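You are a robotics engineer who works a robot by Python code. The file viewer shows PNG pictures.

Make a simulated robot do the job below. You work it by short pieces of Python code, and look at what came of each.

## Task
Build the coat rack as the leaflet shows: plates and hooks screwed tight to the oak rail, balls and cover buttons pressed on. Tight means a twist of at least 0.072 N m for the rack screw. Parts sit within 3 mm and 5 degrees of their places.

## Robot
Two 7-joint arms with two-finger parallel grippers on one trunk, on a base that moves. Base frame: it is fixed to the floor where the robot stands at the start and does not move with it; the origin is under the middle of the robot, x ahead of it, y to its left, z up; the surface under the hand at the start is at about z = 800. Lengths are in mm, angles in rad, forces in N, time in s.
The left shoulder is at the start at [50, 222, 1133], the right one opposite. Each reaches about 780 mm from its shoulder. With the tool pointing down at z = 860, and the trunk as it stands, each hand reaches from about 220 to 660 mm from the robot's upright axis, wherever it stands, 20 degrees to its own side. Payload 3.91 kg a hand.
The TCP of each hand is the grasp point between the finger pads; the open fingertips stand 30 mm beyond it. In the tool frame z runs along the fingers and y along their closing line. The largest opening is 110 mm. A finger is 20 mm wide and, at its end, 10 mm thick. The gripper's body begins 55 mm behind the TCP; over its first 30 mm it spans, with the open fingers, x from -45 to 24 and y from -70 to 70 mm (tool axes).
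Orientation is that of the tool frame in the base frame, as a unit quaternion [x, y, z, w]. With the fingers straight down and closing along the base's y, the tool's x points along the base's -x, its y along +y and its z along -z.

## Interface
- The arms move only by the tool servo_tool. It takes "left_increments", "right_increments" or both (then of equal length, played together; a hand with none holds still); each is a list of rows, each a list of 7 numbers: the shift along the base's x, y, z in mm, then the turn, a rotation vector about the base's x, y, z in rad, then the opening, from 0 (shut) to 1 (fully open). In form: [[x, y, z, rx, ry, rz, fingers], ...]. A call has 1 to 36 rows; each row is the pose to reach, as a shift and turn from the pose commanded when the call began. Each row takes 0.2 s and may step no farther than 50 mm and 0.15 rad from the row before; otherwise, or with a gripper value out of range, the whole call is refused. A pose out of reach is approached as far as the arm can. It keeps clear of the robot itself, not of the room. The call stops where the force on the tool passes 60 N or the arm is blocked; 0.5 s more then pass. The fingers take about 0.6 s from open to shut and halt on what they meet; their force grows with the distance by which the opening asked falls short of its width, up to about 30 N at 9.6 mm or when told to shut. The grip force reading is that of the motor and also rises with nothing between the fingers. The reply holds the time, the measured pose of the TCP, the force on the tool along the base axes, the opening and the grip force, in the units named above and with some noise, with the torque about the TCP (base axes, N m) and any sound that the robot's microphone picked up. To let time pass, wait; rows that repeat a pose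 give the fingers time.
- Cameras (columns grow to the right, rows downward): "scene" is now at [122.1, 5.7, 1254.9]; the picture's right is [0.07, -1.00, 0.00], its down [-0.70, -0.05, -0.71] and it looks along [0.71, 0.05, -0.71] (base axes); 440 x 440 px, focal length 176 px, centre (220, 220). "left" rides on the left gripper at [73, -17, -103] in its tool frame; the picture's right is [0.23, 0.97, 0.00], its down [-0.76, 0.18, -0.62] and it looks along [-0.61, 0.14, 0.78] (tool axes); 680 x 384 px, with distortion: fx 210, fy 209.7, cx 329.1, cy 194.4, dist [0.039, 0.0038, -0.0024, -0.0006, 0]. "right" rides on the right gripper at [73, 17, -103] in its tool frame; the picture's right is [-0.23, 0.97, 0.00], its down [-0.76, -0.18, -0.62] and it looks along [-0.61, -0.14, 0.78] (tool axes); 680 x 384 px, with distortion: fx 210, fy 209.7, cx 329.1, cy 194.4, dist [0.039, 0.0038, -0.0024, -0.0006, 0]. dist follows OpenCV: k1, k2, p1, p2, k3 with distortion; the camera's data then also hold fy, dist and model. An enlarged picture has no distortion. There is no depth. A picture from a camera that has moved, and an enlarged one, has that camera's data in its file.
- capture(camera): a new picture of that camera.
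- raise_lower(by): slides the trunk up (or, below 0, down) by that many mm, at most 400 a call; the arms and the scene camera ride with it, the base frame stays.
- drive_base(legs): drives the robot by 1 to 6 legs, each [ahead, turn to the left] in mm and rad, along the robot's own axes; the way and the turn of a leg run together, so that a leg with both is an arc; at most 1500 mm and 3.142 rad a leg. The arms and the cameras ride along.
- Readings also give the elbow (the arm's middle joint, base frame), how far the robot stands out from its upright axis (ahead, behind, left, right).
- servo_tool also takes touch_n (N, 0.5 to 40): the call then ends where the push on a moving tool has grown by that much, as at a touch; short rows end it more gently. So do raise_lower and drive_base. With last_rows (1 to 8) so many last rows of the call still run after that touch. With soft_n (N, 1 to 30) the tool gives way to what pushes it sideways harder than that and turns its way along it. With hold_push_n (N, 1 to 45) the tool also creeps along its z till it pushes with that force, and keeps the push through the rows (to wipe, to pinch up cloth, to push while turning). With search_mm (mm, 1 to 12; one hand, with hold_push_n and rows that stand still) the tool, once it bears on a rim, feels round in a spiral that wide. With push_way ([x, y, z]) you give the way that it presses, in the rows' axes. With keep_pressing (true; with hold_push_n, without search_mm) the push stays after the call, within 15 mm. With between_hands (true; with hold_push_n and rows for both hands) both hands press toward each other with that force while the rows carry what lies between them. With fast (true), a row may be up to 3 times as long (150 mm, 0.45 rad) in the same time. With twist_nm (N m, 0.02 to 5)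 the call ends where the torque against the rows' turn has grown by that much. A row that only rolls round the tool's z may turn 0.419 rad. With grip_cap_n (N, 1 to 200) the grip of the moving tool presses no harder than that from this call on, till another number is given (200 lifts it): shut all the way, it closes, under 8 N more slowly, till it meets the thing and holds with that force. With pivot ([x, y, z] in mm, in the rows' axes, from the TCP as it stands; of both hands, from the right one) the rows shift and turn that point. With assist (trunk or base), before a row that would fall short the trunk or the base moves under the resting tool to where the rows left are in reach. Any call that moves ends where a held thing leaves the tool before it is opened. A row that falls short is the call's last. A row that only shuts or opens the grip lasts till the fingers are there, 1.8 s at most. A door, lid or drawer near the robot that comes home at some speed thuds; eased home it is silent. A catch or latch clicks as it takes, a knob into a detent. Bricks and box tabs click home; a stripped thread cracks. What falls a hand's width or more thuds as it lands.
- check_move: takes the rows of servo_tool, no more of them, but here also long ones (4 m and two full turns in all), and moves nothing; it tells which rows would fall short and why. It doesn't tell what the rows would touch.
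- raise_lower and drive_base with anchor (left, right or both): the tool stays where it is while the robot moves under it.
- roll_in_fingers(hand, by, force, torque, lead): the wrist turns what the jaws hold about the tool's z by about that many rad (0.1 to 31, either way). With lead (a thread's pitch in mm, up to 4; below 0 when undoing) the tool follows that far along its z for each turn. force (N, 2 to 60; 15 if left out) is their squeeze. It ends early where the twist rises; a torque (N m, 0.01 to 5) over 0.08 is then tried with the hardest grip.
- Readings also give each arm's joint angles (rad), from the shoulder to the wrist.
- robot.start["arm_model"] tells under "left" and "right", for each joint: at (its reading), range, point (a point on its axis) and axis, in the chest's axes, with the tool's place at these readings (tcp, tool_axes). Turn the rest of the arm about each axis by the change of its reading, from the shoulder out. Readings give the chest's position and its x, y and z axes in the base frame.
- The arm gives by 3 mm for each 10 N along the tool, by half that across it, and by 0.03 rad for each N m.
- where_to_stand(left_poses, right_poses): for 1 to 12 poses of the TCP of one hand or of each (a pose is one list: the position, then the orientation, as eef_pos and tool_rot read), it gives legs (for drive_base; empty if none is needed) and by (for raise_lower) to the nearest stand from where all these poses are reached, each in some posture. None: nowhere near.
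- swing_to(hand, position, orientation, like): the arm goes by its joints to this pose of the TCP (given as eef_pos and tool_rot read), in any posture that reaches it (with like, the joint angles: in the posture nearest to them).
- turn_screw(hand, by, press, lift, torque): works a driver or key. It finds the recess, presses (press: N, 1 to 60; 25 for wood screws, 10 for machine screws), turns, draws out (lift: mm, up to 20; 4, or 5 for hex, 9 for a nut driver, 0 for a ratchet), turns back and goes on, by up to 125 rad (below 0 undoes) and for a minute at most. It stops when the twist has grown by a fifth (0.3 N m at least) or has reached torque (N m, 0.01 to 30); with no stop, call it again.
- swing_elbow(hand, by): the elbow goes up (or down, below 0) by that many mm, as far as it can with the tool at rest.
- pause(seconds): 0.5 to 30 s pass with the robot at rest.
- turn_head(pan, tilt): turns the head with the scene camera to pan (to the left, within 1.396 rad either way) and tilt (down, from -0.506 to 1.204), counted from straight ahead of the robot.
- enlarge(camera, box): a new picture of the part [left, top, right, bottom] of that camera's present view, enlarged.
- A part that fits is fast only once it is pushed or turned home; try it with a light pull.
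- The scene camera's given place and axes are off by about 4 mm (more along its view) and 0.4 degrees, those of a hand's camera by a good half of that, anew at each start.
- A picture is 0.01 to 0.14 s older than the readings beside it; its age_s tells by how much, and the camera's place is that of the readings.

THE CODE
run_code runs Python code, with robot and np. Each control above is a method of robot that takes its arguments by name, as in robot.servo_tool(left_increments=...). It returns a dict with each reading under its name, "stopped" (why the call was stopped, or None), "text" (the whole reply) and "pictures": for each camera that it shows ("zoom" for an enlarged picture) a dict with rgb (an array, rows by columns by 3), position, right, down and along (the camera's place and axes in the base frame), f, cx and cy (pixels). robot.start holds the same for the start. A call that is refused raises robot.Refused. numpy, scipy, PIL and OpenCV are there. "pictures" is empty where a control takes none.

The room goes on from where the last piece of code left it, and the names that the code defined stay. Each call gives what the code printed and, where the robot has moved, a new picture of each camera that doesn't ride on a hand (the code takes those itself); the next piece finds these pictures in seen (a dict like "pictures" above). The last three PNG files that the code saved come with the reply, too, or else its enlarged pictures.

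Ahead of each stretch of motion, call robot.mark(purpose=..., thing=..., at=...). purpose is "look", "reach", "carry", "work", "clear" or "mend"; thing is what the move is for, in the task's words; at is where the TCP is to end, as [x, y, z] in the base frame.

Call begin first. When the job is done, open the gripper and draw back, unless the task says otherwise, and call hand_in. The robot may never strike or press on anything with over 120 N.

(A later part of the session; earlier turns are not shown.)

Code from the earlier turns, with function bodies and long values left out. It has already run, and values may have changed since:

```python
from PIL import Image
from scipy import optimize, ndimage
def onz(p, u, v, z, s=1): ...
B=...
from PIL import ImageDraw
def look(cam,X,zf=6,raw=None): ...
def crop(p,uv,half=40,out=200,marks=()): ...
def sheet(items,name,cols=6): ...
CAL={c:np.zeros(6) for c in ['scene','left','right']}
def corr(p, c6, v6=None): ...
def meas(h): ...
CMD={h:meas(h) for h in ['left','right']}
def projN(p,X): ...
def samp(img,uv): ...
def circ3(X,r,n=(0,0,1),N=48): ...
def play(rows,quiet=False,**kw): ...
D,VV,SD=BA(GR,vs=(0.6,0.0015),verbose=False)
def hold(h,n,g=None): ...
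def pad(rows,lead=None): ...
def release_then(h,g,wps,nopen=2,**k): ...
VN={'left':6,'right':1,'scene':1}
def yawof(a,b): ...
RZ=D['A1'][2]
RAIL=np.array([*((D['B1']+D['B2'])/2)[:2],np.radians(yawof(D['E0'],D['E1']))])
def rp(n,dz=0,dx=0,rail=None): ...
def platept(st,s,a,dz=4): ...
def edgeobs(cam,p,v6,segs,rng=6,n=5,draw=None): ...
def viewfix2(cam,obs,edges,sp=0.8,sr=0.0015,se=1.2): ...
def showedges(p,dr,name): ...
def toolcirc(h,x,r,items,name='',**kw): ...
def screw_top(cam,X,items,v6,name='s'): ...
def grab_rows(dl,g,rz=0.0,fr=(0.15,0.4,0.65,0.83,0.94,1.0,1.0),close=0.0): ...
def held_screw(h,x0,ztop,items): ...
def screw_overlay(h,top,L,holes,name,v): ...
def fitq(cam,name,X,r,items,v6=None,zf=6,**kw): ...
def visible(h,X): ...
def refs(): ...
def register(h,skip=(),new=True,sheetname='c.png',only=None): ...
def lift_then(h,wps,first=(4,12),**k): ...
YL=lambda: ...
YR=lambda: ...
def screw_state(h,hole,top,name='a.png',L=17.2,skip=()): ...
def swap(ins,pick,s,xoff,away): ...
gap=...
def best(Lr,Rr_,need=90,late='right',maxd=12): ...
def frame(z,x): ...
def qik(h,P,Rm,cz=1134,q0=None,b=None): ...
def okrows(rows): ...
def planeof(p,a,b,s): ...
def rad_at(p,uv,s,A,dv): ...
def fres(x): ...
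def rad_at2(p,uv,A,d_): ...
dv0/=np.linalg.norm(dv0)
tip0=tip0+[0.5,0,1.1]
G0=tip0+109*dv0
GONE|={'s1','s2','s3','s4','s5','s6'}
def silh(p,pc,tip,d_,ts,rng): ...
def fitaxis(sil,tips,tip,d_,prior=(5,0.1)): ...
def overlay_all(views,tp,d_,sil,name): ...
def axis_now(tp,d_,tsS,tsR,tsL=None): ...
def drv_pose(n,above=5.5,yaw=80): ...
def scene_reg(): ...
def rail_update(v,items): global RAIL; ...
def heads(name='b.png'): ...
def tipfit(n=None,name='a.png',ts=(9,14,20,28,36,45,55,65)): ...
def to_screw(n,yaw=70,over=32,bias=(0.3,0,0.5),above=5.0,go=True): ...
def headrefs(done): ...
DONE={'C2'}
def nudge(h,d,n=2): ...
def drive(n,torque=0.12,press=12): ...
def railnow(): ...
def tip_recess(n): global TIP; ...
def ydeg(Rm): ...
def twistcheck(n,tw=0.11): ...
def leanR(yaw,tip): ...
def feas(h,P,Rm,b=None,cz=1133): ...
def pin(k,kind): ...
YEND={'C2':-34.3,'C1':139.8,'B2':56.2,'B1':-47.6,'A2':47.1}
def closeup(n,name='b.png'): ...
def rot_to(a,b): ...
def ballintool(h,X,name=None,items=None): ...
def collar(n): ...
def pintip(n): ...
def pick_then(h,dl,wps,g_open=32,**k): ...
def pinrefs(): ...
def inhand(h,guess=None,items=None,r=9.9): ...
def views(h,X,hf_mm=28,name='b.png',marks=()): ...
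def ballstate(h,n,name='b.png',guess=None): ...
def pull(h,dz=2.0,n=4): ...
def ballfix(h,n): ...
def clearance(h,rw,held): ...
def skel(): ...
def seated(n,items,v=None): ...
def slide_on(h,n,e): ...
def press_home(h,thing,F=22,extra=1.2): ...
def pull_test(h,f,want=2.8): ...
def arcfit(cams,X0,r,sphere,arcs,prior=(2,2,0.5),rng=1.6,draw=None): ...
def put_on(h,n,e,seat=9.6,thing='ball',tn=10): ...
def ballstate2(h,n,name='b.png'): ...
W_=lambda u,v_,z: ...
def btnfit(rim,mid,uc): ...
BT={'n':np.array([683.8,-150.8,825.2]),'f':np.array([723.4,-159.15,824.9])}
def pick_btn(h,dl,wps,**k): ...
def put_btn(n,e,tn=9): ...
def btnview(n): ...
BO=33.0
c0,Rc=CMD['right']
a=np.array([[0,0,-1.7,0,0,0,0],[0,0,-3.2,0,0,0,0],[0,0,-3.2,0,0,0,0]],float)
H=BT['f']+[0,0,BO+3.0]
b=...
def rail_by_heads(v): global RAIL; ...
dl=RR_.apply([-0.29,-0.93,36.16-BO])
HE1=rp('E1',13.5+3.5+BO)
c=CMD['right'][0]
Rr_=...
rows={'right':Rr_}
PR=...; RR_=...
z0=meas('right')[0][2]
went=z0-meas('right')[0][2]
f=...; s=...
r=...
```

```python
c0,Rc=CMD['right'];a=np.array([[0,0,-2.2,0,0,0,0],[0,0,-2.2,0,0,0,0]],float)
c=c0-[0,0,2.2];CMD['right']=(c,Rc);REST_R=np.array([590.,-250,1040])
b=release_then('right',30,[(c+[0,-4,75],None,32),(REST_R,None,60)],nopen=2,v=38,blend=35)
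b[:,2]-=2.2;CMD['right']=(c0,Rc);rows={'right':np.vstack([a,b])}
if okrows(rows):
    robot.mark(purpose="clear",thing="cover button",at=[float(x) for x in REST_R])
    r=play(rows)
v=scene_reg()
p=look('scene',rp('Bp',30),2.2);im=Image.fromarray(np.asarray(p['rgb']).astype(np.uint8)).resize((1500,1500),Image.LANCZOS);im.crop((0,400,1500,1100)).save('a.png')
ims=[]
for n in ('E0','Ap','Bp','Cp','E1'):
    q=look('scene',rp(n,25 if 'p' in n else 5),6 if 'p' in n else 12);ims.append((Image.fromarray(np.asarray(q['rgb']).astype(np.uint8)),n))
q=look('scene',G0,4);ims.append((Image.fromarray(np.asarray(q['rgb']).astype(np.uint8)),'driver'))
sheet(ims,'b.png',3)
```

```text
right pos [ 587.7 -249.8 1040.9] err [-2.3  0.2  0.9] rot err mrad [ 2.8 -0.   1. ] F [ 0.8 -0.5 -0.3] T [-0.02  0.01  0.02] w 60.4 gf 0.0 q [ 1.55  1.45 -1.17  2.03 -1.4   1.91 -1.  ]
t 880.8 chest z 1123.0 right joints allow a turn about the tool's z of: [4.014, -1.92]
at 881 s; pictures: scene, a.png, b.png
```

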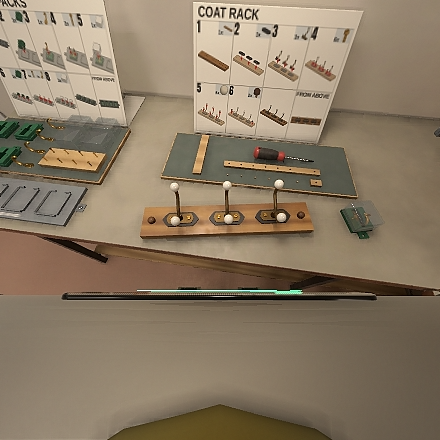

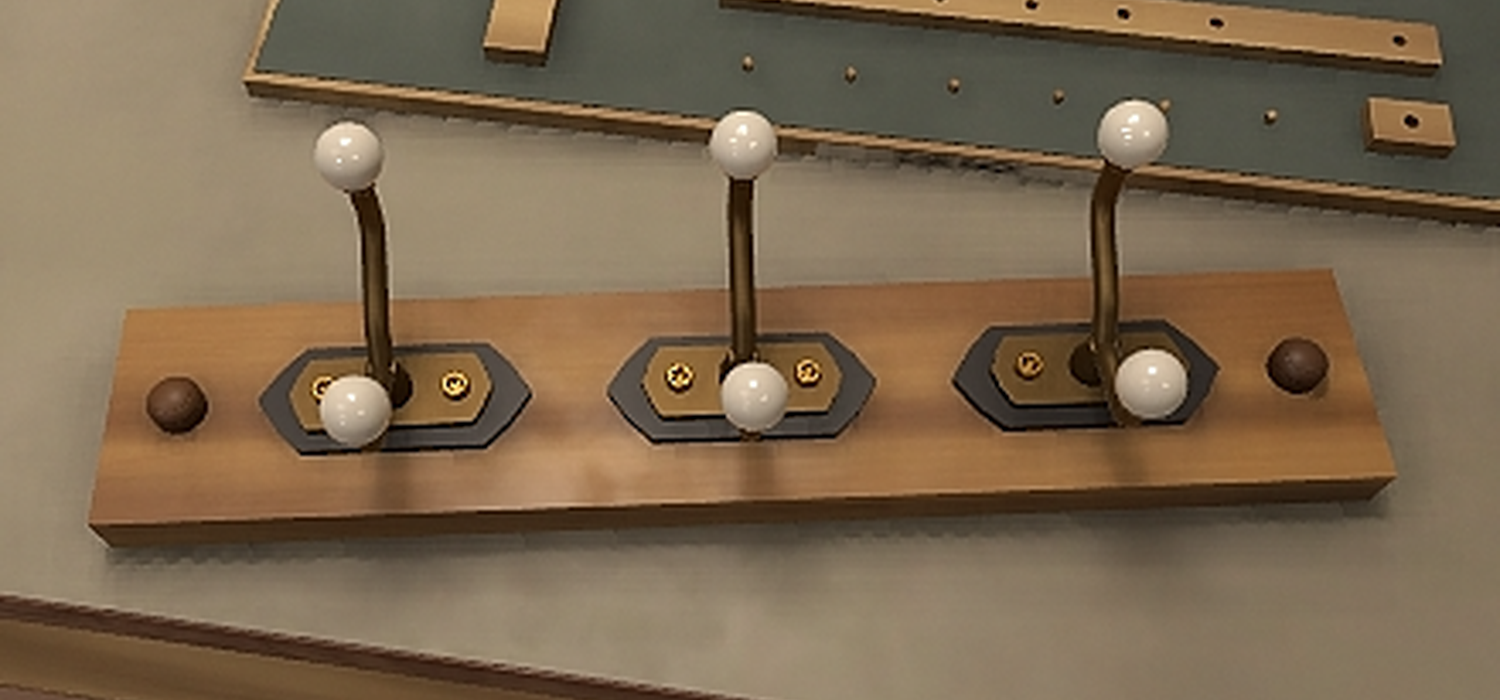

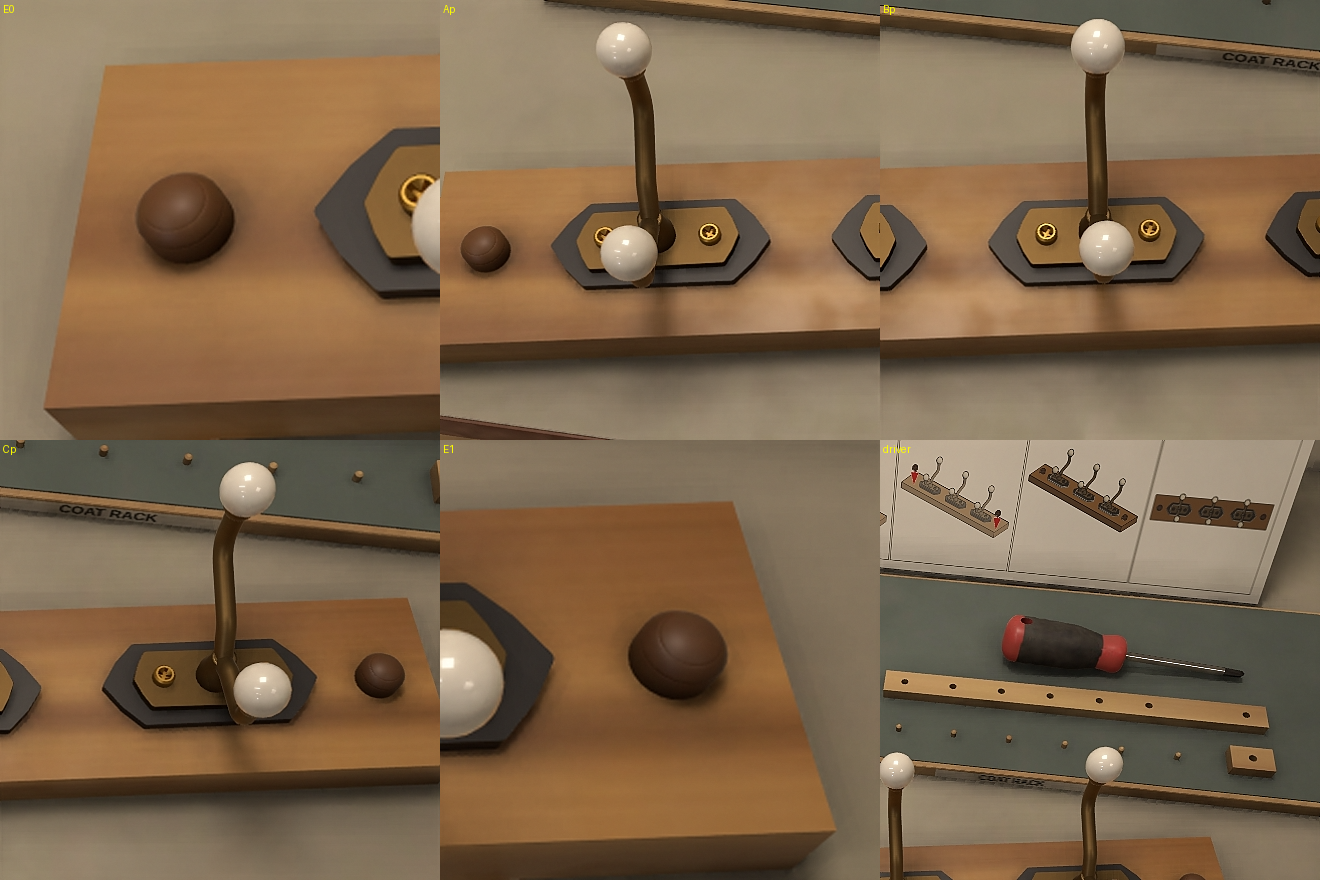

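```python
def rail_by_heads(v,names=('A2','B1','B2','C1')):
    global RAIL
    fo=[];items=[]
    for n in names:
        ok,p,uv=fitq('scene',n,rp(n,11.93),2.76,items,v6=VV[v],srch=3.5,zf=8)
        if ok:fo.append((n,onz(corr(p,CAL['scene'],VV[v]),*uv,RZ+11.93)))
    s=optimize.least_squares(lambda x:np.r_[np.concatenate([(rp(n,rail=x)-X)[:2] for n,X in fo]),x[2]-RAIL[2]],RAIL,loss='soft_l1',f_scale=0.3)
    print('rail by',[n for n,_ in fo],'now',s.x*[1,1,57.3],'res',np.abs(s.fun).max().round(2));RAIL=s.x;headrefs(DONE)
rail_by_heads(v)
items=[];[seated(n,items) for n in ('As','At','Bs','Bt','Cs','Ct')]
for n,arc in (('E0',(350,130)),('E1',(50,190))):
    X=arcfit(['scene'],rp(n),8.9,False,{'scene':[arc]},prior=(0.15,0.15,3),rng=1.2);print(n,'underside above rail',round(X[2]-RZ,2))
ims=[]
for cam in ('left','right'):register(cam,sheetname=None)
for n,cam in [('A1','left'),('A2','scene'),('B1','scene'),('B2','scene'),('C1','scene'),('C2','right')]:
    X=rp(n,8+3.4);p=look(cam,X,8);pc=corr(p,CAL[cam],VV[cam+str(VN[cam])])
    g=np.linspace(-6,6,220);GX,GY=np.meshgrid(-g,-g,indexing='ij')
    Q=projN(pc,np.c_[X[0]+GX.ravel(),X[1]+GY.ravel(),np.full(GX.size,X[2])])
    im=samp(np.asarray(p['rgb']).astype(float),Q).reshape(220,220,3);im=Image.fromarray((255*(im/im.max())**0.8).astype(np.uint8));d=ImageDraw.Draw(im)
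    for k in range(4):
        a=np.radians(YEND[n]+21+90*k);d.line([110-65*np.sin(a),110-65*np.cos(a),110-105*np.sin(a),110-105*np.cos(a)],fill='cyan',width=2)
    ims.append((im,n+' '+cam))
sheet(ims,'a.png',6)
p=look('scene',G0,4);pc=corr(p,CAL['scene'],VV[v]);overlay_all([(p,pc)],tip0,dv0,[],'b.png')
```

```text
rail by ['A2', 'B1', 'B2', 'C1'] now [588.96 109.25  -1.8 ] res 0.09
As True centre above collar 9.76 side 0.2
At True centre above collar 10.2 side 1.08
Bs True centre above collar 9.59 side 0.51
Bt True centre above collar 9.62 side 0.41
Cs True centre above collar 9.12 side 0.02
Ct True centre above collar 9.35 side 0.39
arcfit [-0.06  0.2   0.18] median res 0.02
E0 underside above rail 0.18
arcfit [0.06 0.05 0.25] median res 0.04
E1 underside above rail 0.25
left refs ['hA1', 'hA2'] viewfix left [0.11 0.17 0.07] [-0.2  -0.01  0.05] res [ 0.2  0.3 -0.1 -0.2]
right refs []
at 881 s; pictures: a.png, b.png
```

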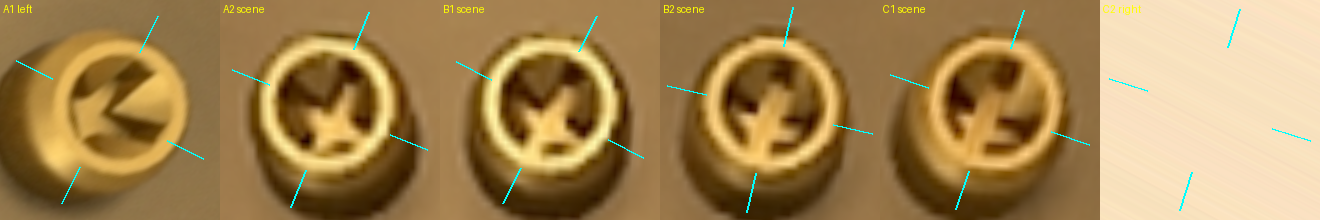

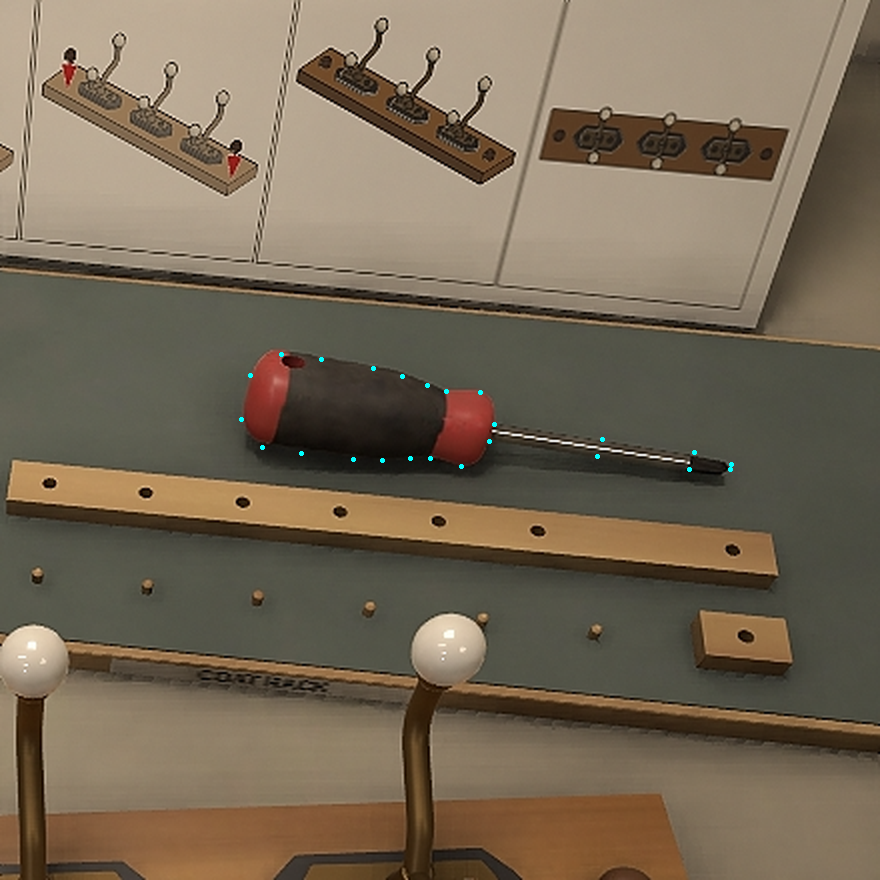

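Request:
hand_in()

```text
Handed in.
```

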